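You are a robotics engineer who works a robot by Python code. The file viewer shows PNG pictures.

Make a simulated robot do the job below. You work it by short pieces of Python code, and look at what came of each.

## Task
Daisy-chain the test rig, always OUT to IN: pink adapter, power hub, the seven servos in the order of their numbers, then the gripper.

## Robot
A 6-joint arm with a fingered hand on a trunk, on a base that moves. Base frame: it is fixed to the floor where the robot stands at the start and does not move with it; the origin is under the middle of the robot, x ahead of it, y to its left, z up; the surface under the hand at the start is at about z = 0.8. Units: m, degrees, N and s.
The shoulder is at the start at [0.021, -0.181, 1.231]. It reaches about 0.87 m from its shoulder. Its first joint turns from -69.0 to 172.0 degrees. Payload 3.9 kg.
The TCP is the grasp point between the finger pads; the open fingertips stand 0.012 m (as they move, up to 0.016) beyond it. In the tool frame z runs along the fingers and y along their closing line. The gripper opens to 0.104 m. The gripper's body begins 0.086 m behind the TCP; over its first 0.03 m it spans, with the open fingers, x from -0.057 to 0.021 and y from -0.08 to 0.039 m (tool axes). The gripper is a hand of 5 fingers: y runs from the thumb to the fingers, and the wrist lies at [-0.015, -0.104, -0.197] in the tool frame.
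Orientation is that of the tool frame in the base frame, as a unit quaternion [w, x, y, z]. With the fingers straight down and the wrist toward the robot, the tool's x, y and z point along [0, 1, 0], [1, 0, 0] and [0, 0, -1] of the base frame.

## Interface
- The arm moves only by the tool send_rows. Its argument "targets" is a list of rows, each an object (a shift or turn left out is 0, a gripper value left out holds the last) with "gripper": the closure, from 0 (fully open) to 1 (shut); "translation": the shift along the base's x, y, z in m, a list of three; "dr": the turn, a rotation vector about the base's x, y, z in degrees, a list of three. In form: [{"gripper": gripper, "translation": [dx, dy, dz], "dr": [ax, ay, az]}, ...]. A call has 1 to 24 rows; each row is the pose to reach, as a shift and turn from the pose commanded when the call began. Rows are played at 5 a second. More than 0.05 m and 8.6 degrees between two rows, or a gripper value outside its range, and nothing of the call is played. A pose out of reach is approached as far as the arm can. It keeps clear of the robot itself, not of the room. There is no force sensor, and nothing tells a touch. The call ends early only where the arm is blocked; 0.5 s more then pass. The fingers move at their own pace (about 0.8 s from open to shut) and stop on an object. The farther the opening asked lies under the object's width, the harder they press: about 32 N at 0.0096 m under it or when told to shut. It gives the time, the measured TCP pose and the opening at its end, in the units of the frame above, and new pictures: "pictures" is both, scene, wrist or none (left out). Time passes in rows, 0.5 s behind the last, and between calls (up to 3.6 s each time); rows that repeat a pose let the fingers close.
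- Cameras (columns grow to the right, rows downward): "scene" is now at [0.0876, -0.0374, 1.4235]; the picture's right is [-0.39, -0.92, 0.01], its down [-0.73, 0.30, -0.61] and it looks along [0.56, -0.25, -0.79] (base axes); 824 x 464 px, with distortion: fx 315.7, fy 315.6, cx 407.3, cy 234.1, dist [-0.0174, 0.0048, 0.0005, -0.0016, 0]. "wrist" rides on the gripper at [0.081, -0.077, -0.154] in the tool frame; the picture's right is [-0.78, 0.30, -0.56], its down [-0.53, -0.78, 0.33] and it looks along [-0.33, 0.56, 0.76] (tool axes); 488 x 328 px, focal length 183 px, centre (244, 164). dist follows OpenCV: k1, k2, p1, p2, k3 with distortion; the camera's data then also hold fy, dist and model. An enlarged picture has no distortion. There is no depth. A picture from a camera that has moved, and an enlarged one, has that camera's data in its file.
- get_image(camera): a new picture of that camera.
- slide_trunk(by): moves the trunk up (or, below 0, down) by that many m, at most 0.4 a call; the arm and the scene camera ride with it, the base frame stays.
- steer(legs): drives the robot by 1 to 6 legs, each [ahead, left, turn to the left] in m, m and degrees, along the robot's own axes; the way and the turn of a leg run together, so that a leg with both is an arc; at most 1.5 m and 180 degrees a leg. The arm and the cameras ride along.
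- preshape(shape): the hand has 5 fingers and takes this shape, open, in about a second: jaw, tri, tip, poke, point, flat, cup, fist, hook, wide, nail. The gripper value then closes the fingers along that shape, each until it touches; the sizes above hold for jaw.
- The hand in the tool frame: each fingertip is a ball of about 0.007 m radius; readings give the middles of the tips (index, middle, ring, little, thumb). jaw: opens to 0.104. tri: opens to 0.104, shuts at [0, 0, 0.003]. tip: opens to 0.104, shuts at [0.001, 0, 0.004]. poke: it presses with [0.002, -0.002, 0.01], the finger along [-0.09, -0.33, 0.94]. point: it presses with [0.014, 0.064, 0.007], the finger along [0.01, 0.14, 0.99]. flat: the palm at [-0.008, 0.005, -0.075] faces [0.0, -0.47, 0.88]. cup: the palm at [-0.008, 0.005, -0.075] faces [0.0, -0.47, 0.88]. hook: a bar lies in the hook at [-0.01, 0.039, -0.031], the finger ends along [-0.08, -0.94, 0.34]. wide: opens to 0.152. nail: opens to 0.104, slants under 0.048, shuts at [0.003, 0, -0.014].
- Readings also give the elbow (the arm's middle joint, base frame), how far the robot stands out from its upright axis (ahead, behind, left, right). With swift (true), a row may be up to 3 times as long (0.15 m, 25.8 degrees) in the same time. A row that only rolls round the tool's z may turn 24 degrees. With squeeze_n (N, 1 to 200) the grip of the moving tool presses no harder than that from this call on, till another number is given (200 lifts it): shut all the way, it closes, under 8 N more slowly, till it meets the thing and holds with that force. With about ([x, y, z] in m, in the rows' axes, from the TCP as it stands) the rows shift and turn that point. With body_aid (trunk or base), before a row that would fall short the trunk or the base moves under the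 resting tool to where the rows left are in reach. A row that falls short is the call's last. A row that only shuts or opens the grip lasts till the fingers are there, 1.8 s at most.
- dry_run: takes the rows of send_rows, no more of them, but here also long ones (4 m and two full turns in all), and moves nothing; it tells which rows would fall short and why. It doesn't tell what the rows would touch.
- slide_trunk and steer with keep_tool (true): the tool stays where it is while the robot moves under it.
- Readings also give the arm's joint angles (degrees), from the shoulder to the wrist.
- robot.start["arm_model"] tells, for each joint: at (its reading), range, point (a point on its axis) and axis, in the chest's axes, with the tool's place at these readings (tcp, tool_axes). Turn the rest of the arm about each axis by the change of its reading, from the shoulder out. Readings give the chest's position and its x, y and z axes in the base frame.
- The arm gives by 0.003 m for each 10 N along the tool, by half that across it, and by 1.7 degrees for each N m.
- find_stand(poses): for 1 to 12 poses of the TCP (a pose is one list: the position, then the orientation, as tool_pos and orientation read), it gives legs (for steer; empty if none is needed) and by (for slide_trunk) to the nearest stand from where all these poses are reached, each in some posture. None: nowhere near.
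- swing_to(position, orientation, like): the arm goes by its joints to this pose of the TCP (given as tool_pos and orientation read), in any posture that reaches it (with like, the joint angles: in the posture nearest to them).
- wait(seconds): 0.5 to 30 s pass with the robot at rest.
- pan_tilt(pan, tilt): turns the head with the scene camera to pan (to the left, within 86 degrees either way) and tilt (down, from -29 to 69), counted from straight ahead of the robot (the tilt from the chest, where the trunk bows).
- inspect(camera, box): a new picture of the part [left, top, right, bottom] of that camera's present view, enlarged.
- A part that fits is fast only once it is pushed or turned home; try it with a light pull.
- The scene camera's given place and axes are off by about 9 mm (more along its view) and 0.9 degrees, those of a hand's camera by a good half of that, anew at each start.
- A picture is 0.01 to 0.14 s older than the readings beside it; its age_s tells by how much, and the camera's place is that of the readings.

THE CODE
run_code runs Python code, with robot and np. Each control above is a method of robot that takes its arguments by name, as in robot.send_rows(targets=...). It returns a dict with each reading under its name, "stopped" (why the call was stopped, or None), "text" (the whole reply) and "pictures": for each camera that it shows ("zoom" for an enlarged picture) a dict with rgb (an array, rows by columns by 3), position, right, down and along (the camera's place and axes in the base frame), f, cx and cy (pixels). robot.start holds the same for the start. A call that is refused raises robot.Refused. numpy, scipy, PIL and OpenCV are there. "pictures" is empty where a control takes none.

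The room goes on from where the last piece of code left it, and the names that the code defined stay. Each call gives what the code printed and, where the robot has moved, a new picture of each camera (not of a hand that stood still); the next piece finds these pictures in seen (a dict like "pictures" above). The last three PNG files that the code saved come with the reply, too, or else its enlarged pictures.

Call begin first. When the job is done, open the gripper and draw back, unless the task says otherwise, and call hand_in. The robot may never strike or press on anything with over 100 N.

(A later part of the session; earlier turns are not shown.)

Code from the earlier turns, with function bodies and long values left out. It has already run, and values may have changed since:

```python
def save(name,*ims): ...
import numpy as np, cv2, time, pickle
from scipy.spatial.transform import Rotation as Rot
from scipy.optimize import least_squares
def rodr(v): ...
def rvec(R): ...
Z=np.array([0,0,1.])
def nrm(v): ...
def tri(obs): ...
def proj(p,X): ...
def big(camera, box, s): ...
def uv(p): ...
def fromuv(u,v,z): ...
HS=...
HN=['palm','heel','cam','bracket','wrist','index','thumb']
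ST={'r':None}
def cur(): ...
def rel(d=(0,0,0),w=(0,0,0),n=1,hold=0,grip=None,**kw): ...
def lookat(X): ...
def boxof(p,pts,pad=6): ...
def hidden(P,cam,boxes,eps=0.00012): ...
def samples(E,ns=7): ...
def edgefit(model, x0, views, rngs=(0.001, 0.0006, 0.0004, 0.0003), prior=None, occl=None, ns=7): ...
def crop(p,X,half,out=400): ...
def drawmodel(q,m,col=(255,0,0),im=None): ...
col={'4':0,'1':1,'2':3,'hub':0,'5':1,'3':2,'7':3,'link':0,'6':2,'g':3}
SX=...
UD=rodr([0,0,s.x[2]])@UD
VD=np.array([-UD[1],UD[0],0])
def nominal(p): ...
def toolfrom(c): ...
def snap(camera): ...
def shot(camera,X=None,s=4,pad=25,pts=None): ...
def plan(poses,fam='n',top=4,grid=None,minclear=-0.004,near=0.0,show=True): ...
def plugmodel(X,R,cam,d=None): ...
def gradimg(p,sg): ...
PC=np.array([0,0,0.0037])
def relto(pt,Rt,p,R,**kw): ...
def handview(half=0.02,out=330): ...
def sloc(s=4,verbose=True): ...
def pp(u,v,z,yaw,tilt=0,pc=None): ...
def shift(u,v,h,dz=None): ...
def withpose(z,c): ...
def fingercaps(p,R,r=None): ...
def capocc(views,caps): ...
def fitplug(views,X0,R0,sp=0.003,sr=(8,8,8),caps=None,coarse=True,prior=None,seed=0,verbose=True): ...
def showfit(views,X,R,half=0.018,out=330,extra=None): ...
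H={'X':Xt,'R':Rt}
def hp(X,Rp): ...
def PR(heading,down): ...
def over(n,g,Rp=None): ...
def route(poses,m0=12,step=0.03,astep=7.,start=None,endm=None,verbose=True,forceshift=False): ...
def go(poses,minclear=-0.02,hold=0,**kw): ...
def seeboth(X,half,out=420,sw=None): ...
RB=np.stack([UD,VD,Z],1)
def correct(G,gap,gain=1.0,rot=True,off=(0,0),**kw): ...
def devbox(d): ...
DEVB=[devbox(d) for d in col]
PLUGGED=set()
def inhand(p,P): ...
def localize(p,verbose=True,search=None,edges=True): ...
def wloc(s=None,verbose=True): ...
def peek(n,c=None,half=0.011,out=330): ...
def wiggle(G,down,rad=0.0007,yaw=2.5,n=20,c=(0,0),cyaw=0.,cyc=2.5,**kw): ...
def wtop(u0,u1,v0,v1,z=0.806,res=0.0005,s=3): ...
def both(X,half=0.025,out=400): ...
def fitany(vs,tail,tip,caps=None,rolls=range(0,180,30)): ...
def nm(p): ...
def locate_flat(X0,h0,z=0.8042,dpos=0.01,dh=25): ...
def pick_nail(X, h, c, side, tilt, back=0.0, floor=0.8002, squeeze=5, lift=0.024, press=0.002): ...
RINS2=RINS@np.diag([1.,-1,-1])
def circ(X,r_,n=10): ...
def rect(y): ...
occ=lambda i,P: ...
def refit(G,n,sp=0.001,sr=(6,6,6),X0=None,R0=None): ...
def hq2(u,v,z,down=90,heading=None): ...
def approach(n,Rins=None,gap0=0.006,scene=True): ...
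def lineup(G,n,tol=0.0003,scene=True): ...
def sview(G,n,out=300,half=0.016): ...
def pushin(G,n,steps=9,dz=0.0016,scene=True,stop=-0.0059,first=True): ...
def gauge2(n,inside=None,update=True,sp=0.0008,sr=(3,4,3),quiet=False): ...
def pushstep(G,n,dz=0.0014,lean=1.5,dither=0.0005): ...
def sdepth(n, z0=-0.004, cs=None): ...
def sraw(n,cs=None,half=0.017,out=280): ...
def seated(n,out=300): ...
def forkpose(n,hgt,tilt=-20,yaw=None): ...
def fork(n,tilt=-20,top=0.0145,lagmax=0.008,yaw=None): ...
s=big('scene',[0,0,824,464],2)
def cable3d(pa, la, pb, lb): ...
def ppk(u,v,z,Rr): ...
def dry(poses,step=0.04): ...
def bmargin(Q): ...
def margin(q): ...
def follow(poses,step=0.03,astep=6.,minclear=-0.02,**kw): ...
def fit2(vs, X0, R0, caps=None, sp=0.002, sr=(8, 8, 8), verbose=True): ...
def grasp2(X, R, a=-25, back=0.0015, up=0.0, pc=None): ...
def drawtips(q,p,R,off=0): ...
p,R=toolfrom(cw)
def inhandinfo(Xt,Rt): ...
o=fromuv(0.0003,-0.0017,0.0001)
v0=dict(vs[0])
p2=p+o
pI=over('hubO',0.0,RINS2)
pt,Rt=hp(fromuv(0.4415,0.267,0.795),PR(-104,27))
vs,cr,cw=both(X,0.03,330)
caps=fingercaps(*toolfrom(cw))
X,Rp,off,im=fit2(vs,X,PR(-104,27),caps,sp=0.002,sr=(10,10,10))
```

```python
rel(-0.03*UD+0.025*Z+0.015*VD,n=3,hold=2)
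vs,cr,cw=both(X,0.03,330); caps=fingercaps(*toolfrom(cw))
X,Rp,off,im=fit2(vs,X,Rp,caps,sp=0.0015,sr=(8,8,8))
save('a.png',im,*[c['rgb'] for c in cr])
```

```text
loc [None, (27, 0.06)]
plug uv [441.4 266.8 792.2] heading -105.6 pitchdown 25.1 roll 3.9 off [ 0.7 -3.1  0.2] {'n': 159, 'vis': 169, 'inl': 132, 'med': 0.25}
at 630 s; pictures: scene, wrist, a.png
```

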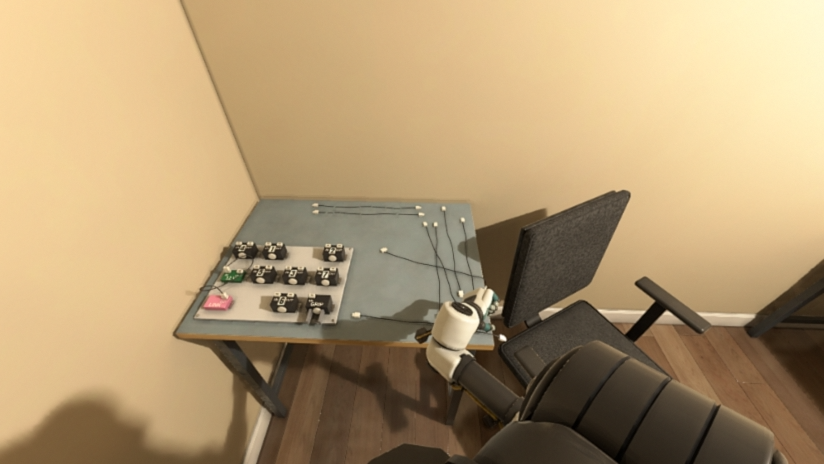

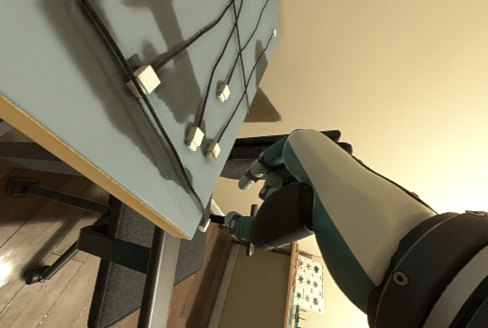

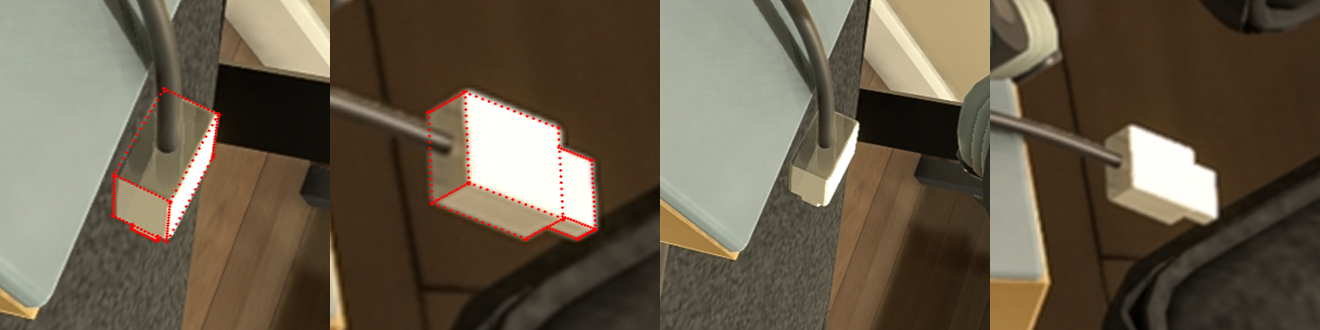

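```python
src='''
def drawtips(q,p,R,off=0):
    im=q['rgb'].copy()
    for k in (0,4):
        C=p+R@np.array(ST['r']['fingertips'][k])+off; c=proj(q,C); cv2.circle(im,(int(c[0]),int(c[1])),int(0.007*q['f']/((C-q['position'])@q['along'])),(255,0,0),1)
    return im
def inhandinfo(Xt=None,Rt=None):
    Xt=H['X'] if Xt is None else Xt; Rt=H['R'] if Rt is None else Rt; f=np.array(ST['r']['fingertips'])
    print('in tool',np.round(Xt*1000,1),'a %.1f yaw %.1f roll %.1f'%(np.degrees(np.arctan2(Rt[0,0],Rt[2,0])),np.degrees(np.arcsin(Rt[1,0])),np.degrees(np.arcsin(Rt[1,2]))),'| tips in plug frame',np.round(Rt.T@(f[0]-Xt)*1000,1),np.round(Rt.T@(f[4]-Xt)*1000,1),'w',ST['r']['grip_width'])
def wfit(X,Rp,sp=0.001,sr=1.,depth=0.0003,coarse=True):
    v=nominal(shot('wrist',X,s=6,pad=5)); p,R=toolfrom(v); d=Rp.T@nrm(X-v['position'])
    X2,R2,info=fitplug([v],X,Rp,sp=sp,sr=(sr,)*3,caps=fingercaps(p,R),coarse=coarse,prior=lambda y:np.r_[y[:3]/0.002,y[3:]/np.radians(sr)*4,y[:3]@d/depth*8],verbose=False)
    return X2,R2,p,R,v,info
def edgepinch(X,Rp,cw,a=-28,back=0.001,sq=6,up=0.):
    pg,Rg=grasp2(X,Rp,a,back,up); p,R=toolfrom(cw); relto(pg+0.013*Rp[:,2],Rg,p,R,step=0.012,hold=1,grip=0.76)
    X,_,p,R,v,info=wfit(X,Rp); pg,Rg=grasp2(X,Rp,a,back,up); relto(pg,Rg,p,R,step=0.006,hold=2)
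    for k in range(4):
        X2,_,p,R,v,info=wfit(X,Rp,sp=0.0007); pg,Rg=grasp2(X2,Rp,a,back,up); e=Rp.T@(p-pg); print('err',np.round(e*1000,1),np.round(np.degrees(rvec(R@Rg.T)),1),info['inl'],info['vis'])
        if k==3 or (abs(e[2])<0.0005 and np.abs(e).max()<0.001): break
        rel(pg-p,hold=1)
    q=crop(v,X2,0.022,330); a_=drawmodel(q,plugmodel(X2,Rp,q['position']),im=drawtips(q,p,R))
    H['X']=R.T@(X2-p); H['R']=R.T@Rp
    r=rel(grip=1.0,hold=4,squeeze_n=sq); w=r['grip_width']; r=rel(0.03*Z,n=4,hold=2); print('width',w,r['grip_width'],r['fingertips'][0],r['fingertips'][4])
    return a_
'''
open('lib20.py','w').write(src); exec(src)
a=edgepinch(X,Rp,cw,-29)
cw=nominal(snap('wrist')); p,R=toolfrom(cw); X=p+R@H['X']; vs,cr,cw=both(X,0.022,330)
v0=dict(vs[0]); v0['position']=vs[0]['position']+o; p2=p+o
X,Rp,info=fitplug([v0,vs[1]],X+o,R@H['R'],sp=0.0012,sr=(7,7,7),caps=fingercaps(p2,R)); H['X'],H['R']=R.T@(X-p2),R.T@Rp; inhandinfo()
save('a.png',a,showfit([v0,vs[1]],X,Rp,0.022,330),cr[0]['rgb'])
```

```text
err [-0.1  0.2  0.1] [-0.   0.2 -0.2] 51 76
width 0.0065 0.0065 [0.0011, 0.0106, 0.0028] [-0.0005, -0.0111, 0.0031]
loc [None, (27, 0.07)]
fit {'n': 63, 'vis': 76, 'inl': 46, 'med': 0.29} shift [-1.35  0.46 -0.52] [ 0.4 -0.4  3. ] sd [0.08 0.08 0.04 0.57 0.28 0.48]
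in tool [0.6 0.3 3.8] a -29.3 yaw 3.2 roll -0.5 | tips in plug frame [-0.5 10.3 -0. ] [ -0.7 -11.4   1.4] w 0.0065
at 635 s; pictures: scene, wrist, a.png
```

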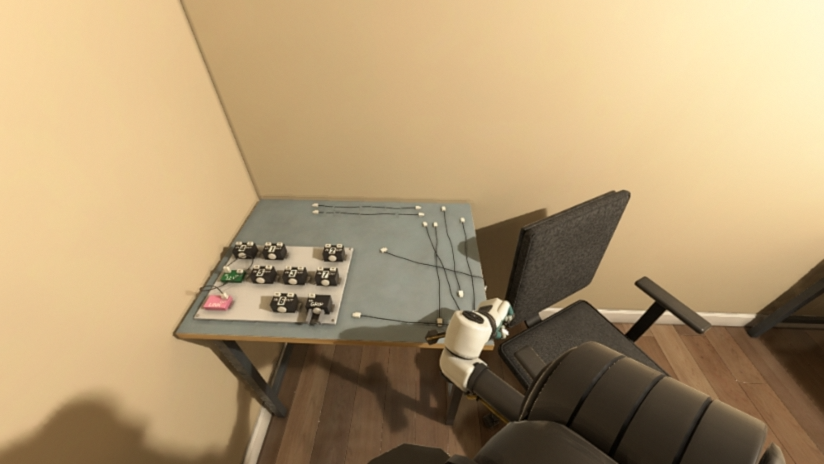

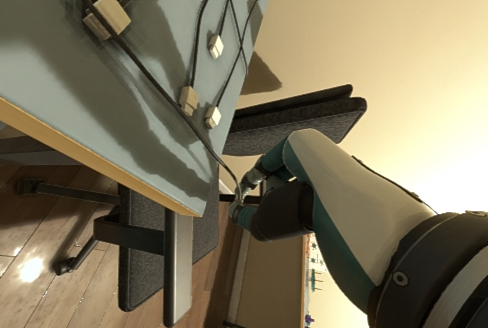

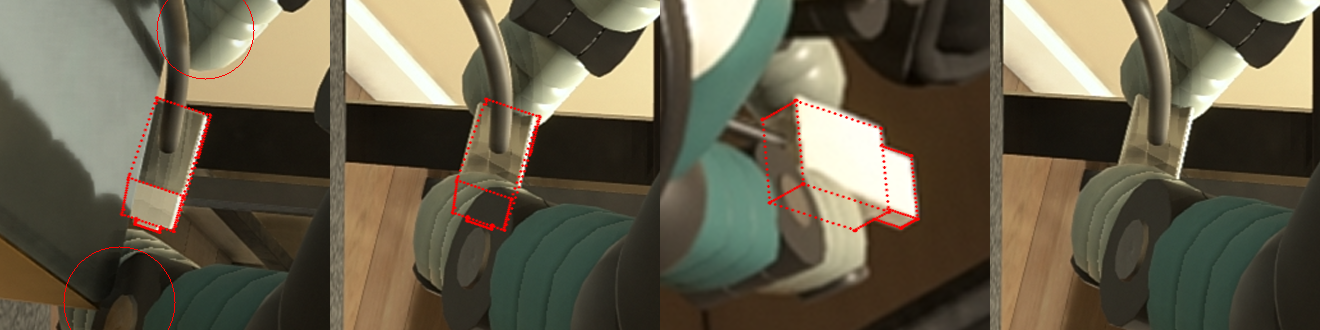

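```python
src='''
def rigclear(p,R,skip=()):
    best=(9,'')
    B=[(d,b) for d,b in zip(col,DEVB)]+[('board',(np.array([-0.371,0.28,0.7]),np.array([0.011,0.557,0.808]))),('table',(np.array([-0.41,0.239,0.77]),np.array([0.417,0.82,0.8002])))]
    B+=[(n,(uv(S)-[0.0072,0.005,0.007],uv(S)+[0.0072,0.005,0.014 if n in PLUGGED else 0])) for n,S in SX.items()]
    for h,n in zip(HS,HN):
        if n in skip: continue
        c=uv(p+R@h[:3])
        for m,(lo,hi) in B:
            d=np.linalg.norm(np.maximum(np.maximum(lo-c,c-hi),0))-h[3]
            if d<best[0]: best=(round(float(d),4),n+'-'+m)
        for d,m in [(c[0]+0.41-h[3],'lwall'),(0.825-c[1]-h[3],'bwall')]:
            if d<best[0]: best=(round(float(d),4),n+'-'+m)
    return best
def nailpose(u,v,h,tilt,side=-1,floor=0.8002):
    return pp(u,v,floor+0.0077,h if side>0 else h+180,tilt)
'''
open('lib21.py','w').write(src); exec(src)
for u in (-0.27,-0.24,-0.21,-0.18):
    print(u,[(v,h,rigclear(*nailpose(u,v,h,47))) for v in (0.70,0.74) for h in (-11,-28)])
W=[pp(0.38,0.28,0.98,85,36,PC),pp(0.25,0.32,1.10,100,36,PC),pp(0.14,0.38,1.20,125,36,PC)]
W2=[pp(-0.05,0.6,1.23,160,36,PC),pp(-0.22,0.75,1.21,169,36,PC)]
W3=[pp(-0.22,0.75,1.15,169,36,PC),pp(-0.26,0.6,1.08,169,20,PC),pp(-0.3,0.48,0.98,169,-5,PC),over('hubO',0.05,RINS2)]
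rt=route(W+W2+W3,tail=[over('hubO',-0.004,RINS2)],m0=12)
```

```text
-0.27 [(0.7, -11, (-0.0214, 'cam-1')), (0.7, -28, (-0.0328, 'cam-1I')), (0.74, -11, (0.011, 'cam-1')), (0.74, -28, (-0.0068, 'cam-1'))]
-0.24 [(0.7, -11, (0.0075, 'cam-1')), (0.7, -28, (-0.0328, 'cam-1O')), (0.74, -11, (0.0117, 'cam-board')), (0.74, -28, (-0.0068, 'cam-1'))]
-0.21 [(0.7, -11, (0.008, 'cam-board')), (0.7, -28, (-0.0141, 'cam-1')), (0.74, -11, (0.0117, 'cam-board')), (0.74, -28, (-0.001, 'cam-1'))]
-0.18 [(0.7, -11, (-0.0026, 'cam-2')), (0.7, -28, (0.008, 'cam-board')), (0.74, -11, (0.0117, 'cam-board')), (0.74, -28, (0.008, 'cam-board'))]
route [('move', 0, 6, 12), ('shift', (0.24, -0.24, 30.0, 0.1)), ('move', 6, 27, 12), ('shift', (0.0, -0.04, 30.0, 0.1)), ('move', 27, 51, 15), ('shift', (0.0, -0.04, 60.0, 0.1)), ('move', 51, 56, 41)] end q [13, 35, 0, 75, 74, -72, -24] (0.014, 'thumb-rig')
at 635 s; pictures: none, as the robot has not moved
```

```python
W2=[pp(-0.03,0.6,1.23,160,36,PC),pp(-0.17,0.755,1.21,169,36,PC)]
go(W,tail=W2,m0=12,hold=2); print(ST['r']['grip_width'],ST['r']['fingertips'][0],ST['r']['fingertips'][4])
p,R=cur(); s=big('scene',boxof(nominal(snap('scene')),[p+0.1*Z,p-0.45*Z,p+0.15*UD,p-0.15*UD],10),2.5); save('a.png',s['rgb'],handview(out=400))
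```

```text
NO ROUTE beyond 25 of 36 uv [0.0372 0.5101 1.221 ] [('move', 0, np.int64(6), 12), ('shift', (0.28, -0.28, 30.0, 0.1))]
Traceback (most recent call last):
  File "code148", line 2, in <module>
    go(W,tail=W2,m0=12,hold=2); print(ST['r']['grip_width'],ST['r']['fingertips'][0],ST['r']['fingertips'][4])
    ~~^^^^^^^^^^^^^^^^^^^^^^^^
AssertionError: no route
at 635 s; pictures: none, as the robot has not moved
```

```python
go(W,m0=12,hold=2); print(ST['r']['grip_width'],ST['r']['fingertips'][0],ST['r']['fingertips'][4])
p,R=cur(); s=big('scene',boxof(nominal(snap('scene')),[p+0.1*Z,p-0.45*Z,p+0.15*UD,p-0.15*UD],10),2.5); save('a.png',s['rgb'],handview(out=400))
```

```text
route [('move', 0, 6, 12), ('shift', (0.28, -0.28, 30.0, 0.1)), ('move', 6, 19, 16)] end q [49, -2, 0, 91, -26, -95, -30] (0.071, 'thumb-table')
stand (0.282, -0.281, 29.9) 0.099 tool moved mm [ 1.4 -0.9 -1.2] J [3.6, 14.5, 0.0, 110.3, -33.3, -96.1, 14.9]
0.0033 [0.0013, 0.0113, 0.0059] [-0.0002, -0.0112, 0.0035]
at 645 s; pictures: scene, wrist, a.png
```

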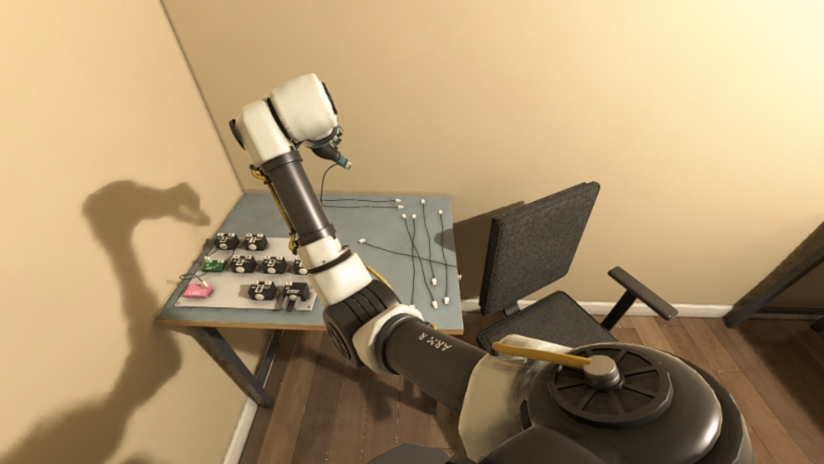

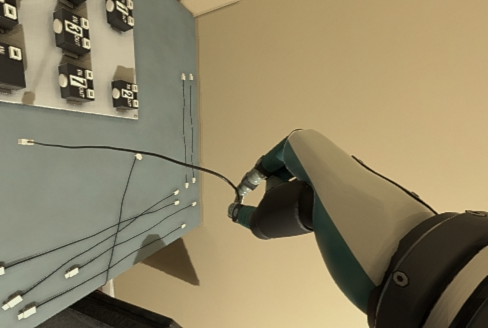

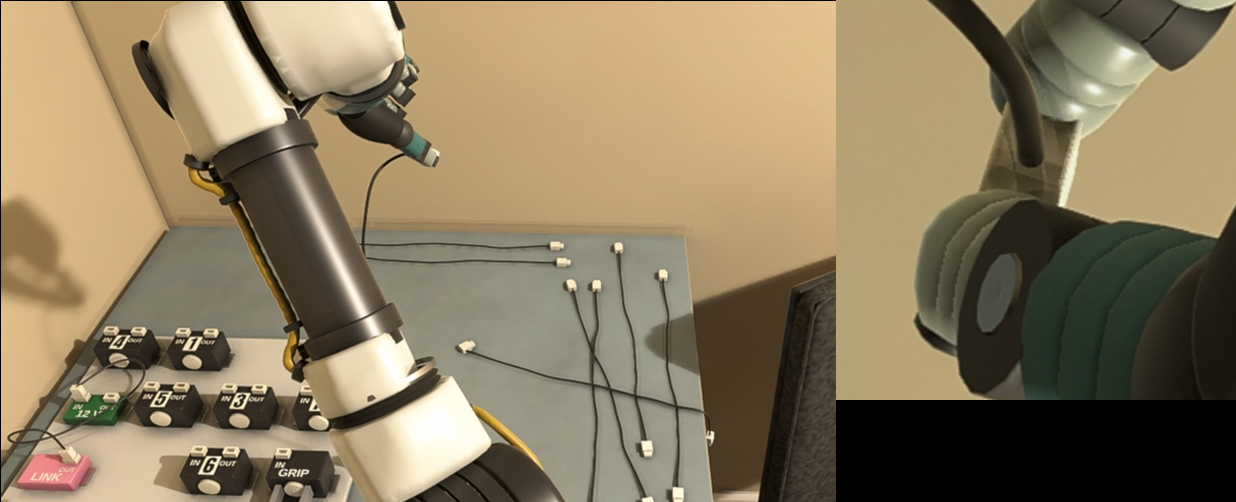

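```python
go(W2,tail=[pp(-0.17,0.755,1.13,169,36,PC)],m0=12,hold=4); print(ST['r']['grip_width'],ST['r']['fingertips'][0],ST['r']['fingertips'][4])
lookat(fromuv(-0.17,0.6,0.9))
a=seeboth(fromuv(-0.17,0.7,0.85),0.14,500); save('a.png',a[0]['rgb'],a[1]['rgb'],handview(out=400))
```

```text
route [('move', 0, 6, 25), ('shift', (0.12, -0.12, 40.0, 0.1)), ('move', 6, 13, 21), ('shift', (0.12, -0.04, 40.0, 0.1)), ('move', 13, 17, 40)] end q [64, 18, 0, 48, 21, -64, -65] (0.072, 'palm-bwall')
stand (0.119, -0.115, 39.9) 0.099 tool moved mm [0.9 2.6 0.9] J [30.1, 41.9, 0.0, 126.0, 24.5, -106.1, -15.9]
stand (0.125, -0.039, 40.0) 0.099 tool moved mm [ 0.4 -0.6  0.3] J [50.9, 23.4, 0.0, 93.4, 20.0, -94.2, -46.7]
0.005 [0.0013, 0.0113, 0.0059] [0.0005, -0.012, 0.003]
at 663 s; pictures: scene, wrist, a.png
```

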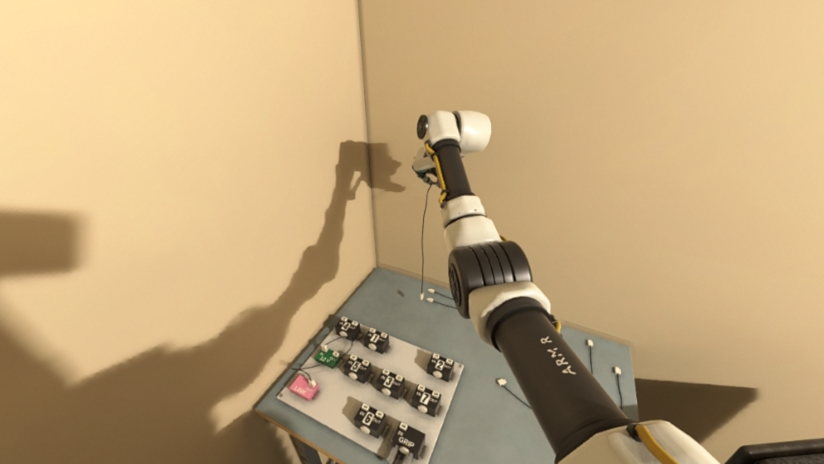

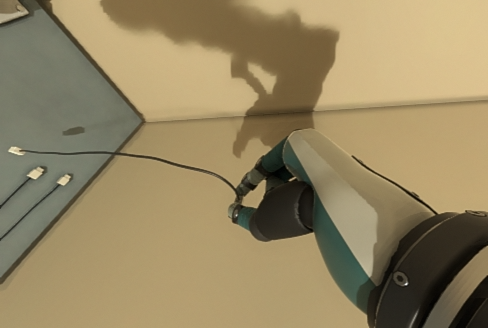

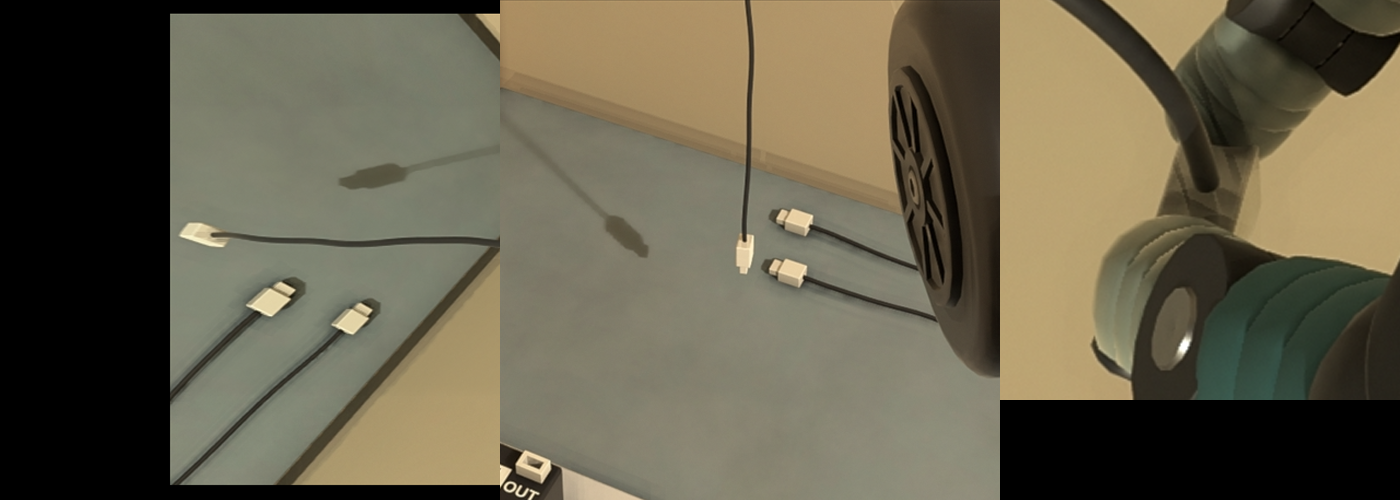

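```python
T,res=tri([(a[0],203,234),(a[1],244,253)]); print(uv(T),res,uv(cur()[0]))
d=fromuv(-0.19,0.715,0.806)-T; print(uv(d))
p,R=cur(); W3=[(p+d*[1,1,0],R),(p+d,R),(p+d-0.025*Z-0.04*VD-0.012*UD,R),pp(-0.25,0.6,1.08,169,20,PC),pp(-0.295,0.47,0.99,169,-5,PC),over('hubO',0.05,RINS2)]
rt=route(W3,tail=[over('hubO',-0.004,RINS2)],m0=12)
```

```text
[-0.1635  0.6777  0.8706] [0.001 0.001] [-0.1701  0.7543  1.2115]
[-0.0265  0.0373 -0.0646]
route [('shift', (0.08, -0.04, 60.0, 0.1)), ('move', 0, 23, 33)] end q [31, 25, 0, 54, 63, -74, -30] (0.014, 'thumb-rig')
at 663 s; pictures: none, as the robot has not moved
```

```python
d=fromuv(-0.19,0.708,0.808)-T
W3=[(p+d*[1,1,0],R),(p+d,R),(p+d-0.02*Z-0.05*VD-0.012*UD,R),pp(-0.25,0.6,1.08,169,20,PC),pp(-0.295,0.47,0.99,169,-5,PC),over('hubO',0.05,RINS2)]
go(W3,tail=[over('hubO',-0.004,RINS2)],m0=12,hold=2); print(ST['r']['grip_width'],ST['r']['fingertips'][0],ST['r']['fingertips'][4])
shift(0.08,-0.10,65,-0.08); lookat(SX['hubO']+0.1*UD)
a=seeboth(SX['hubO']+0.04*Z,0.07,500); save('a.png',a[0]['rgb'],a[1]['rgb'])
```

```text
route [('shift', (0.08, -0.04, 60.0, 0.1)), ('move', 0, 22, 33)] end q [31, 25, 0, 54, 63, -74, -30] (0.014, 'thumb-rig')
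stand (0.076, -0.041, 60.5) 0.1 tool moved mm [0.  4.8 0.4] J [32.6, 66.3, 0.0, 83.7, 53.0, -70.8, -39.2]
0.0071 [0.0008, 0.0109, 0.0039] [0.0002, -0.0114, 0.0032]
stand (0.08, -0.102, 64.9) -0.08 tool moved mm [ 0.6 -0.3  2.1] J [31.1, 57.0, 0.0, 87.6, 88.5, -84.1, -1.1]
at 680 s; pictures: scene, wrist, a.png
```

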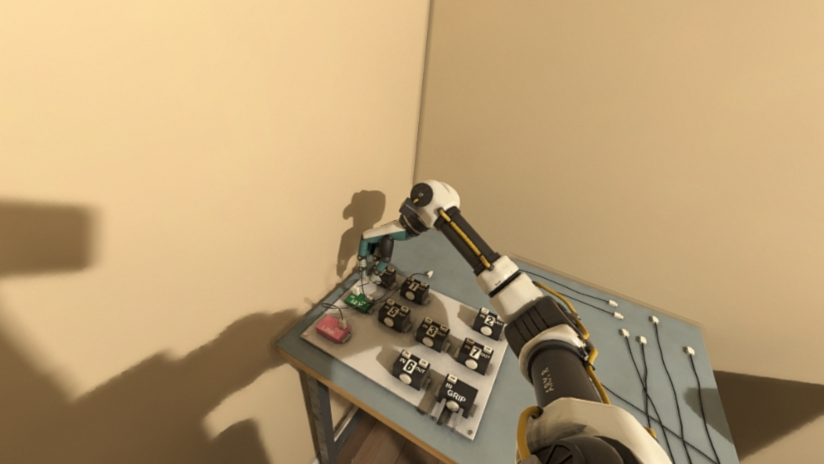

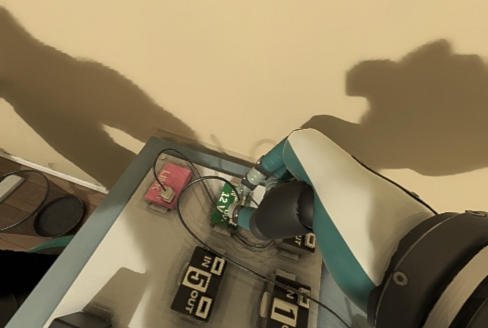

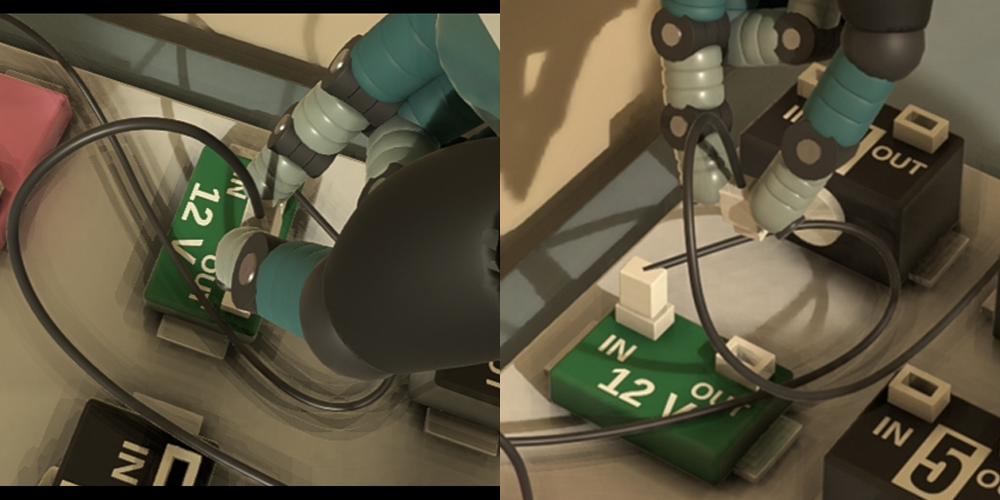

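```python
p,R=cur(); X=p+R@H['X']; vs,cr,cw=both(X,0.02,400); p,R=toolfrom(cw); caps=fingercaps(p,R)
best=None
for ang in (0,15,30,45,60):
    R0=R@rodr([0,-np.radians(ang),0])@H['R']
    X_,R_,info=fitplug(vs,p+R@H['X'],R0,sp=0.0012,sr=(8,8,8),caps=caps,verbose=False); print(ang,info); inhandinfo(R.T@(X_-p),R.T@R_)
    sc=info['inl']/max(info['vis'],1)
    if best is None or sc>best[0]: best=(sc,X_,R_)
save('a.png',showfit(vs,best[1],best[2],0.02,400),cr[0]['rgb'],cr[1]['rgb'])
```

```text
loc [(30, 0.12), (25, 0.06)]
0 {'n': 66, 'vis': 87, 'inl': 51, 'med': 0.24}
in tool [-0.2  0.5  5.9] a -30.4 yaw -3.6 roll 3.4 | tips in plug frame [-2.5  9.3  0.3] [ -1.7 -13.    0.1] w 0.0047
15 {'n': 55, 'vis': 93, 'inl': 38, 'med': 0.42}
in tool [-0.   2.2  4.6] a -40.3 yaw 7.6 roll 12.5 | tips in plug frame [0.2 7.7 1. ] [ -3.1 -14.1  -2.5] w 0.0047
30 {'n': 57, 'vis': 95, 'inl': 41, 'med': 0.41}
in tool [-0.1  2.4  4.7] a -39.1 yaw 8.1 roll 14.6 | tips in plug frame [0.1 7.5 1.3] [ -3.4 -14.1  -3.1] w 0.0047
45 {'n': 48, 'vis': 84, 'inl': 33, 'med': 0.39}
in tool [-0.5  2.1  3.7] a -47.3 yaw 8.5 roll 9.9 | tips in plug frame [ 0.5  7.9 -0.1] [ -3.  -14.   -2.7] w 0.0047
60 {'n': 58, 'vis': 100, 'inl': 45, 'med': 0.31}
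in tool [2.5 1.4 4.8] a -90.8 yaw 13.8 roll 4.3 | tips in plug frame [3.5 7.9 1. ] [ -1.2 -14.    0.4] w 0.0047
at 680 s; pictures: a.png
```

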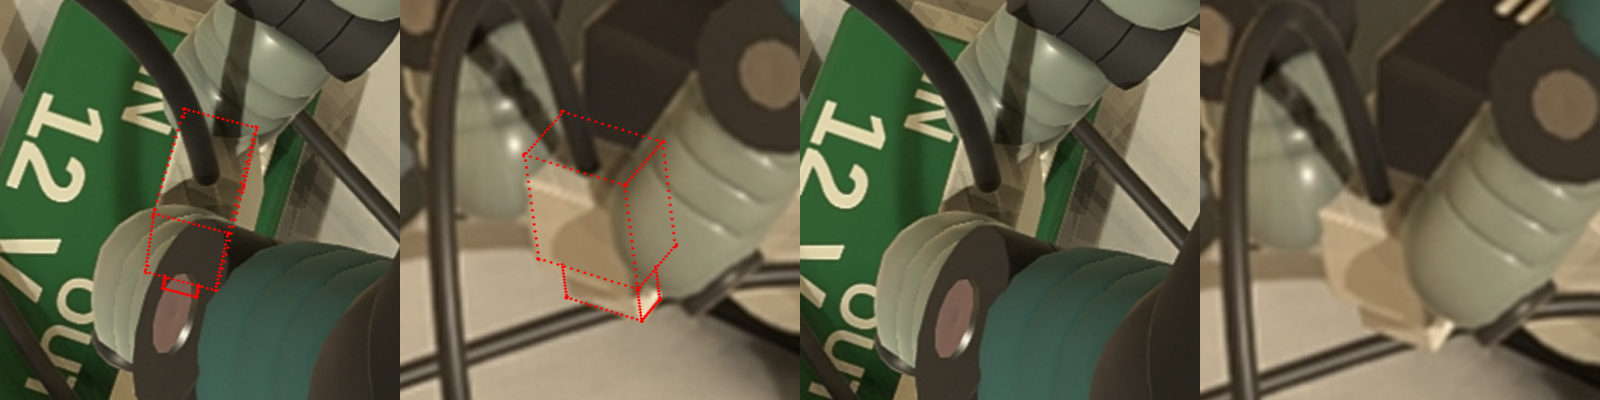

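```python
def stretch(im,lo=2,hi=99.5):
    a,b=np.percentile(im,[lo,hi]); return np.clip((im.astype(np.float32)-a)/(b-a)*255,0,255).astype(np.uint8)
def clahe(im):
    l=cv2.cvtColor(im,cv2.COLOR_RGB2LAB); l[...,0]=cv2.createCLAHE(3.0,(3,3)).apply(l[...,0]); return cv2.cvtColor(l,cv2.COLOR_LAB2RGB)
c3=[crop(v,X,0.014,700) for v in vs]; save('a.png',*[clahe(c['rgb']) for c in c3])
```

```text
at 680 s; pictures: a.png
```

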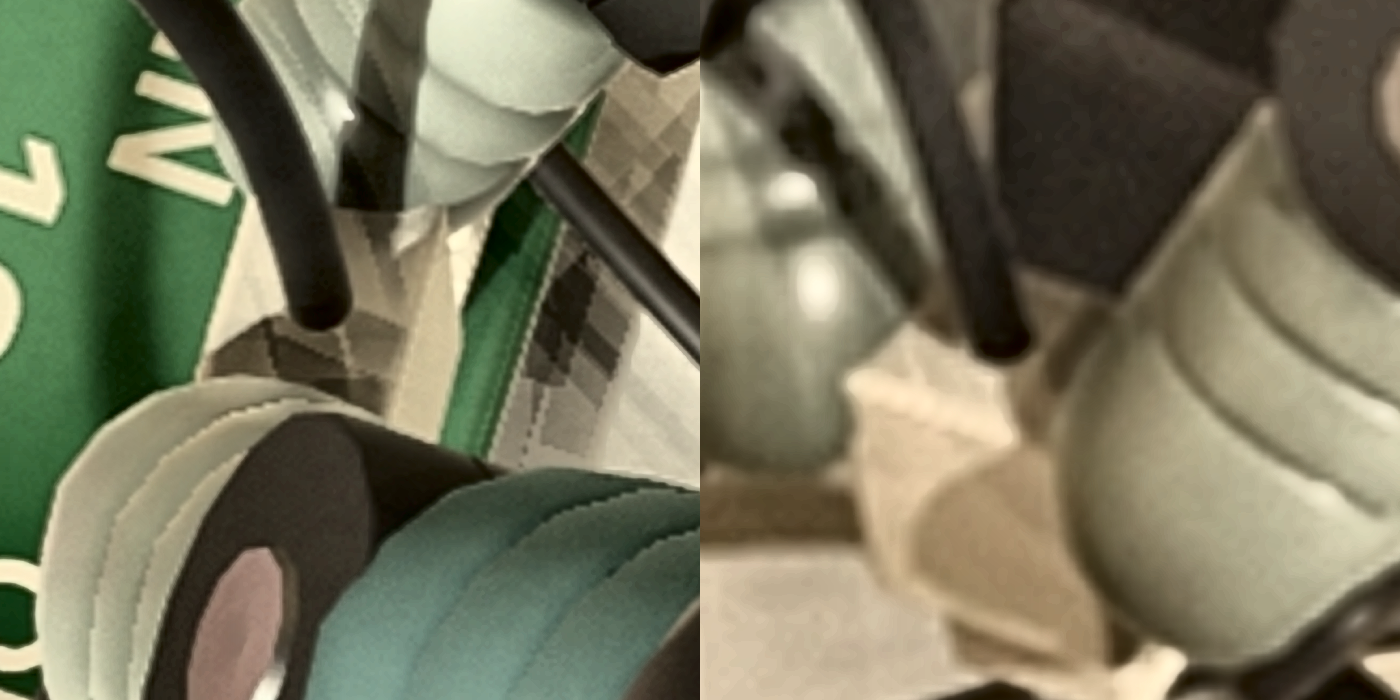

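```python
src='''
def clahe(im):
    l=cv2.cvtColor(im,cv2.COLOR_RGB2LAB); l[...,0]=cv2.createCLAHE(3.0,(3,3)).apply(l[...,0]); return cv2.cvtColor(l,cv2.COLOR_LAB2RGB)
def fitpts(obs,X0,R0):
    f=lambda y:np.concatenate([(proj(q,X0+y[:3]+R0@rodr(y[3:])@(np.array(m)*1e-3))-px)/8 for q,m,px in obs]+[y[3:]/0.3])
    s=least_squares(f,np.zeros(6),x_scale=[1e-3]*3+[0.1]*3); print('res px',np.round(s.fun[:-3]*8)); return X0+s.x[:3],R0@rodr(s.x[3:])
'''
open('lib22.py','w').write(src); exec(src)
obs=[(c3[1],(-6.9,5.95,-3.75),(148,378)),(c3[1],(6.9,5.95,-3.75),(185,583)),(c3[1],(13,4.5,-1.85),(255,665)),(c3[1],(-6.9,0,0),(300,345)),(c3[0],(-6.9,0,0),(320,310)),(c3[1],(-6.9,5.95,3.75),(275,262))]
X1,R1=fitpts(obs,X,R@H['R']); inhandinfo(R.T@(X1-p),R.T@R1)
X2,R2,info=fitplug(vs,X1,R1,sp=0.0005,sr=(5,3,3),caps=caps); inhandinfo(R.T@(X2-p),R.T@R2)
save('a.png',np.concatenate([showfit(vs,X1,R1,0.016,400),showfit(vs,X2,R2,0.016,400)],1))
```

```text
res px [-11. -16.  -2.   3.   6.   4.  10.  22.  -0.  10. -13. -18.]
in tool [-3.3  1.5  9. ] a -38.5 yaw 0.1 roll -7.5 | tips in plug frame [-6.3  8.2 -1.6] [ -6.8 -13.7   2.5] w 0.0047
fit {'n': 69, 'vis': 74, 'inl': 62, 'med': 0.26} shift [-1.25  0.29  0.13] [-8.7  0.8 -0.6] sd [0.1  0.09 0.03 0.69 0.28 0.41]
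in tool [-2.7  1.8  7.9] a -37.7 yaw -0.5 roll 1.3 | tips in plug frame [-5.1  8.1 -0.6] [ -5.4 -14.3   0.2] w 0.0047
at 680 s; pictures: a.png
```

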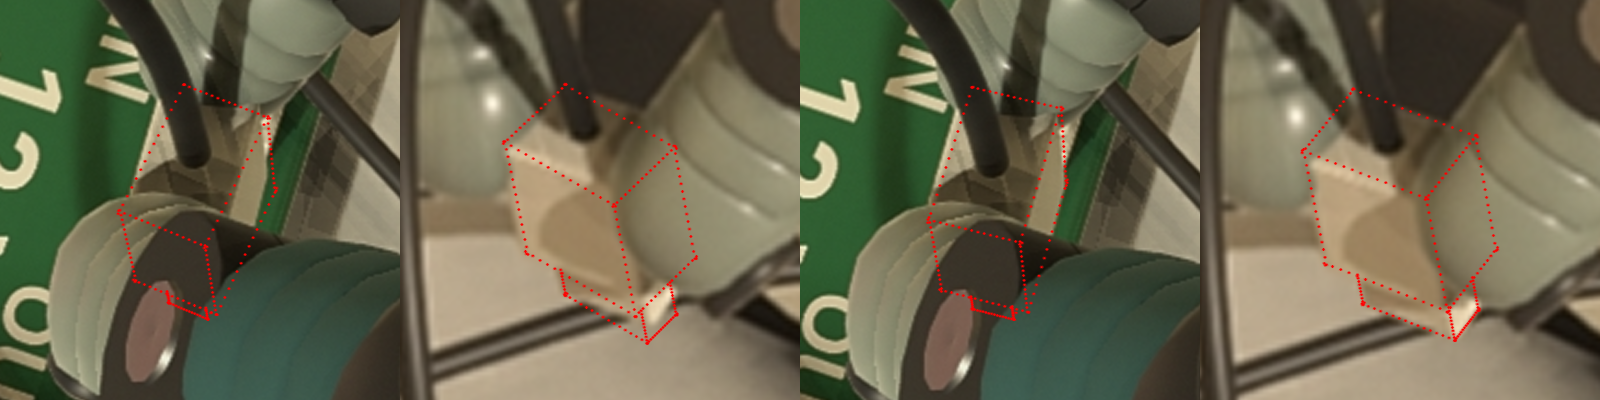

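```python
H['X'],H['R']=R.T@(X2-p),R.T@R2
def leanR(deg): return rodr(np.radians(deg)*UD)@RINS2     # deg>0: nose away from the robot
def aim(G,n,gap,Rt=None,off=(0,0),hold=0,step=0.004):
    tip=G['tip']; d=SX[n]+gap*Z+off[0]*UD+off[1]*VD-tip; dR=np.eye(3) if Rt is None else Rt@G['Rp'].T
    return relto(tip+d+dR@(G['p']-tip),dR@G['R'],G['p'],G['R'],step=step,hold=hold)
n='hubO'; RL=leanR(3.5); print(uv(RL[:,0]))
G=dict(tip=X2+R2@[0.013,0,0],Rp=R2,p=p,R=R); aim(G,n,0.005,RL,step=0.012,hold=1)
G=gauge2(n,sp=0.001); ims=[G['im']]; inhandinfo()
if G['q']>0.6:
    aim(G,n,0.0012,RL,hold=1); G=gauge2(n); ims.append(G['im']); inhandinfo()
save('a.png',*ims); save('b.png',seeboth(SX[n]+0.03*Z+0.03*VD,0.07,600)[1]['rgb'])
```

```text
[ 0.      0.061  -0.9981]
hubO nose [ 0.25 -0.58  3.84] rot [ 3.2 -0.5  0.1] loc [26, 24] q 0.72 w 0.0047
in tool [-2.8  1.9  8.2] a -37.5 yaw -1.2 roll 1.5 | tips in plug frame [-5.4  7.9 -0.5] [ -5.4 -14.4   0.2] w 0.0047
hubO nose [-0.43 -0.37  1.7 ] rot [ 3.5 -0.2  0.5] loc [28, 24] q 0.73 w 0.0047
in tool [-2.9  2.   8.3] a -37.4 yaw -1.1 roll 1.9 | tips in plug frame [-5.6  7.8 -0.4] [ -5.6 -14.5   0.1] w 0.0047
at 682 s; pictures: scene, wrist, a.png, b.png
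```

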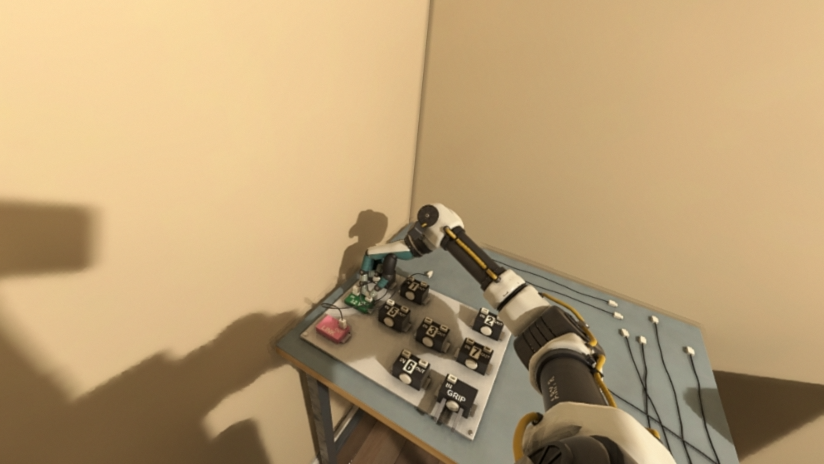

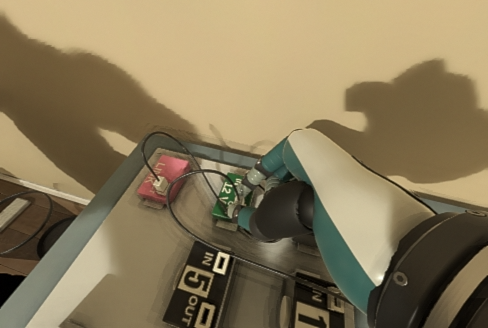

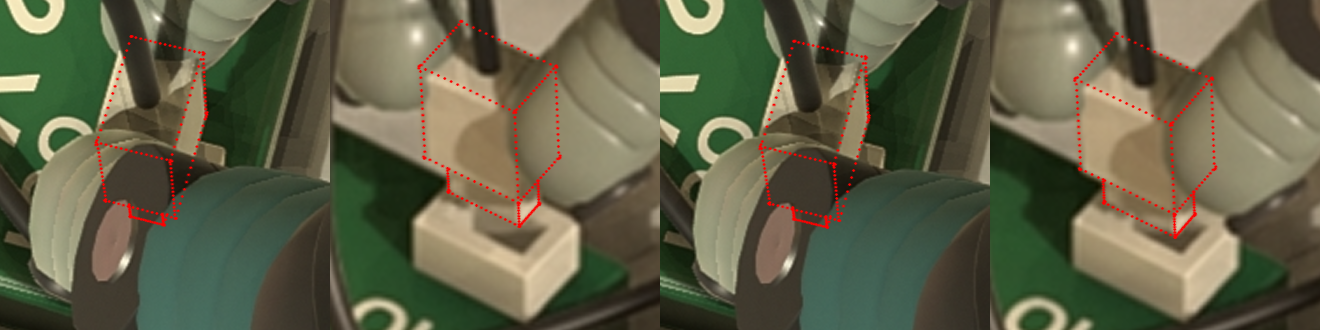

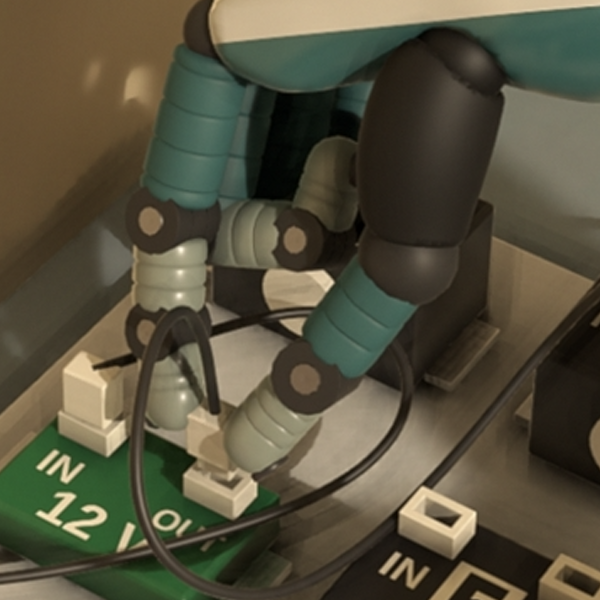

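```python
ims=[]
for k in range(3):
    aim(G,n,0.0007); G=gauge2(n)
    if np.abs(G['e'][:2]).max()<0.0003: break
ims.append(sview(G,n,260)); H['lag']=0
if np.abs(G['e'][:2]).max()<0.0004:
    rel(-G['e'][0]*UD-G['e'][1]*VD-(G['e'][2]+0.0012)*Z,n=2); z0=G['p'][2]; dz=G['e'][2]+0.0012; G=gauge2(n); H['lag']=dz-(z0-G['p'][2]); print('lag',H['lag']); ims.append(sview(G,n,260))
    for k in range(3):
        if G['e'][2]>-0.0004 and H['lag']>0.001: break
        G=pushstep(G,n,lean=2.5,dither=0.0003); ims.append(sview(G,n,260)); inhandinfo()
        if np.abs(G['w']).max()>9 or G['q']<0.45: break
save('a.png',*ims); save('b.png',G['im'])
```

```text
hubO nose [-0.01 -0.02  0.89] rot [2.1 0.1 0. ] loc [29, 24] q 0.76 w 0.0047
hubO nose [-0.11  0.09 -0.1 ] rot [ 1.7  0.5 -0.2] loc [29, 24] q 0.76 w 0.0047
lag 0.0006444217747742162
hubO nose [ 0.13 -0.01 -1.17] rot [ 3.3  0.4 -1.5] loc [28, 24] q 0.76 w 0.0048
     lag 0.6
in tool [-2.   2.1  7.9] a -37.2 yaw -0.5 roll -0.1 | tips in plug frame [-4.8  9.3 -0.5] [ -5.6 -13.1   0.9] w 0.0048
hubO nose [ 0.35 -0.1  -1.55] rot [ 4.9 -2.5 -2.9] loc [28, 24] q 0.73 w 0.0046
     lag 1.0
in tool [-1.6  2.1  7.4] a -38.8 yaw -3.5 roll -1.4 | tips in plug frame [-4.7  9.  -0.6] [ -4.3 -13.4   1.4] w 0.0046
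hubO nose [ 1.49  0.22 -2.35] rot [ 3.8 -6.4 -2.8] loc [29, 24] q 0.62 w 0.0054
     lag 1.6
in tool [-1.4  2.1  7.5] a -37.8 yaw -7.4 roll -1.2 | tips in plug frame [-5.3  8.7 -0.4] [ -3.4 -13.6   1.4] w 0.0054
at 687 s; pictures: scene, wrist, a.png, b.png
```

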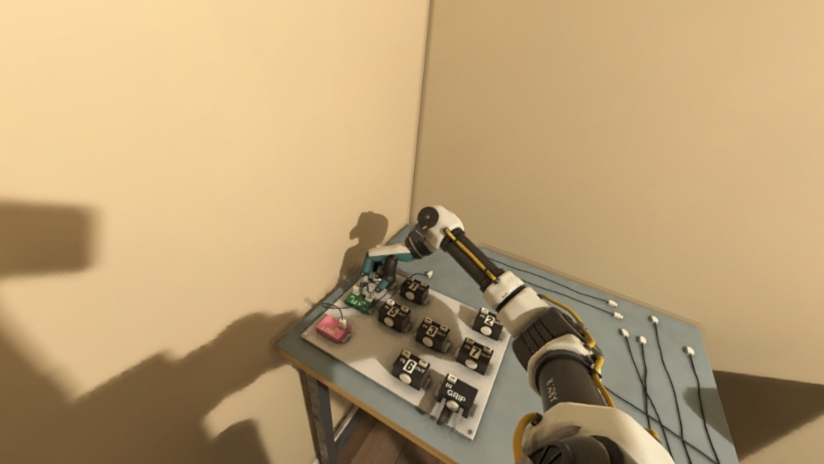

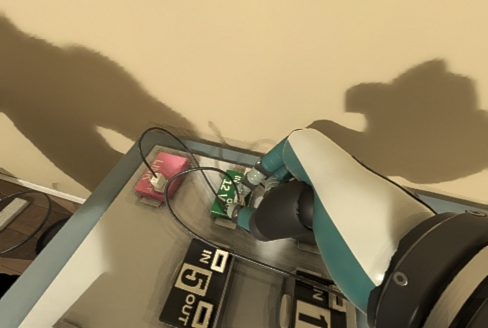

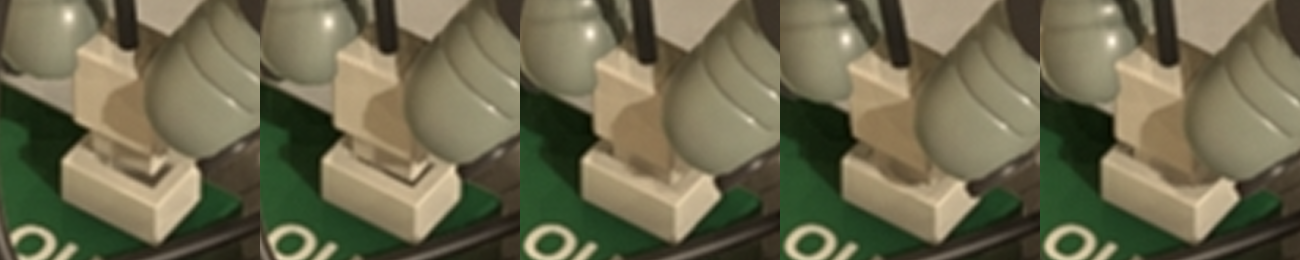

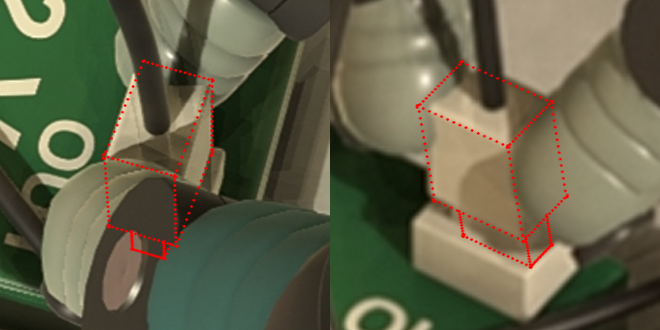

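```python
src='''
def fitin(vs,n,caps,d0=0.003,dr=0.004,R0=None,seed=0):
    S=SX[n]; R0=RINS2 if R0 is None else R0; rng=np.random.default_rng(seed); occ=capocc(vs,caps) if caps else None
    def pose(y):
        R=rodr(RB@y[1:4])@R0; return S+0.00025*(np.tanh(y[4])*UD+np.tanh(y[5])*VD)-R[:,0]*(0.013-y[0]),R
    sg0=np.array([dr/2,0.07,0.035,0.03,0.6,0.6]); m0=np.array([d0,0,0,0,0,0.]); mu=m0.copy(); C=np.diag(sg0**2); qs=[crop(v,S+0.008*Z,0.02,200) for v in vs]
    sb=[([-0.0072,-0.0048,-0.007],[0.0072,0.0048,0])]
    def occ2(i,P):
        h=(P[:,2]<S[2]+0.0002)
        return h|occ(i,P) if occ else h
    for it,sg in enumerate([3,2.5,2,2,1.5,1.5,1.2]):
        N=1200 if it<2 else 500; Y=rng.multivariate_normal(mu,C,N); Y[0]=mu; Y[:,0]=np.clip(Y[:,0],-0.001,0.0066)
        Rs=Rot.from_rotvec(Y[:,1:4]@RB.T).as_matrix()@R0; Xs=S+0.00025*np.tanh(Y[:,4:6])@RB.T[:2]-Rs[:,:,0]*(0.013-Y[:,:1]); sc=np.zeros(N); Xm,Rm=pose(mu)
        for i,q in enumerate(qs):
            gx,gy=gradimg(q,sg); gx*=sg; gy*=sg
            E,Bx,_,_=plugmodel(Xm,Rm,q['position']); P,D=samples(E,7); vis=~hidden(P,Rm.T@(q['position']-Xm),Bx)&~occ2(i,Xm+P@Rm.T)
            if vis.sum()<5: continue
            P,D=P[vis],D[vis]; Pw=Xs[:,None]+np.einsum('nij,mj->nmi',Rs,P); a=proj(q,Pw); t=proj(q,Pw+1e-4*np.einsum('nij,mj->nmi',Rs,D))-a; t/=np.linalg.norm(t,axis=2)[...,None]+1e-12
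            a=np.round(a).astype(int).clip(0,199); GX,GY=gx[a[...,1],a[...,0]],gy[a[...,1],a[...,0]]
            sc+=(np.sqrt(np.abs(-GX*t[...,1]+GY*t[...,0]))-0.8*np.sqrt(np.abs(GX*t[...,0]+GY*t[...,1]))).sum(1)/100
        sc-=0.01*(((Y-m0)/sg0)**2).sum(1); el=Y[np.argsort(-sc)[:25]]; mu=el.mean(0); C=np.cov(el.T)*1.5+np.diag((sg0*0.05)**2)
    y,info=edgefit(lambda y,i:plugmodel(*pose(y),vs[i]['position']),mu,vs,rngs=(0.0004,0.0003),prior=lambda y:(y-m0)/sg0,occl=occ2); info.pop('sd')
    return (*pose(y),y,info)
def gauge3(n,d0=0.003,dr=0.004,update=True,held=True,out=300):
    cw=wloc(verbose=False); p,R=toolfrom(cw); X0=SX[n]+0.008*Z; caps=fingercaps(p,R)
    vs=[withpose(shot('wrist',X0,s=6,pad=5),cw),withpose(shot('scene',X0,s=6,pad=5),sloc(verbose=False))]
    X,Rp,y,info=fitin(vs,n,caps,d0,dr); tip=X+Rp@[0.013,0,0]; e=uv(tip-SX[n]); w=np.degrees(y[1:4]); f=np.array(ST['r']['fingertips'])
    G=dict(q=info['inl']/max(info['vis'],1),e=e,w=w,tip=tip,X=X,Rp=Rp,Rt=RINS2,p=p,R=R,vs=vs,S=SX[n],d=y[0])
    print(n,'depth %.1f'%(y[0]*1000),'rot',np.round(w,1),'q %.2f w %.4f'%(G['q'],ST['r']['grip_width']),'pinch',np.round(uv(p+R@(f[0]+f[4])/2-SX[n])*1000,1))
    if update and held: H['X'],H['R']=R.T@(X-p),R.T@Rp
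    qs=[crop(v,X0,0.016,out) for v in vs]
    G['im']=np.concatenate([drawmodel(q,plugmodel(X,Rp,q['position'])) for q in qs]+[clahe(qs[1]['rgb'])],1)
    return G
'''
open('lib23.py','w').write(src); exec(src)
G=gauge3(n,out=420); inhandinfo(); save('a.png',G['im'])
```

```text
hubO depth 2.2 rot [ 4.6 -1.7 -0.7] q 0.68 w 0.0054 pinch [ 2.  -0.5 15.2]
in tool [-1.3  2.4  7.4] a -38.6 yaw -2.7 roll 0.7 | tips in plug frame [-4.4  8.8 -0. ] [ -4.3 -13.6   1.1] w 0.0054
at 687 s; pictures: a.png
```

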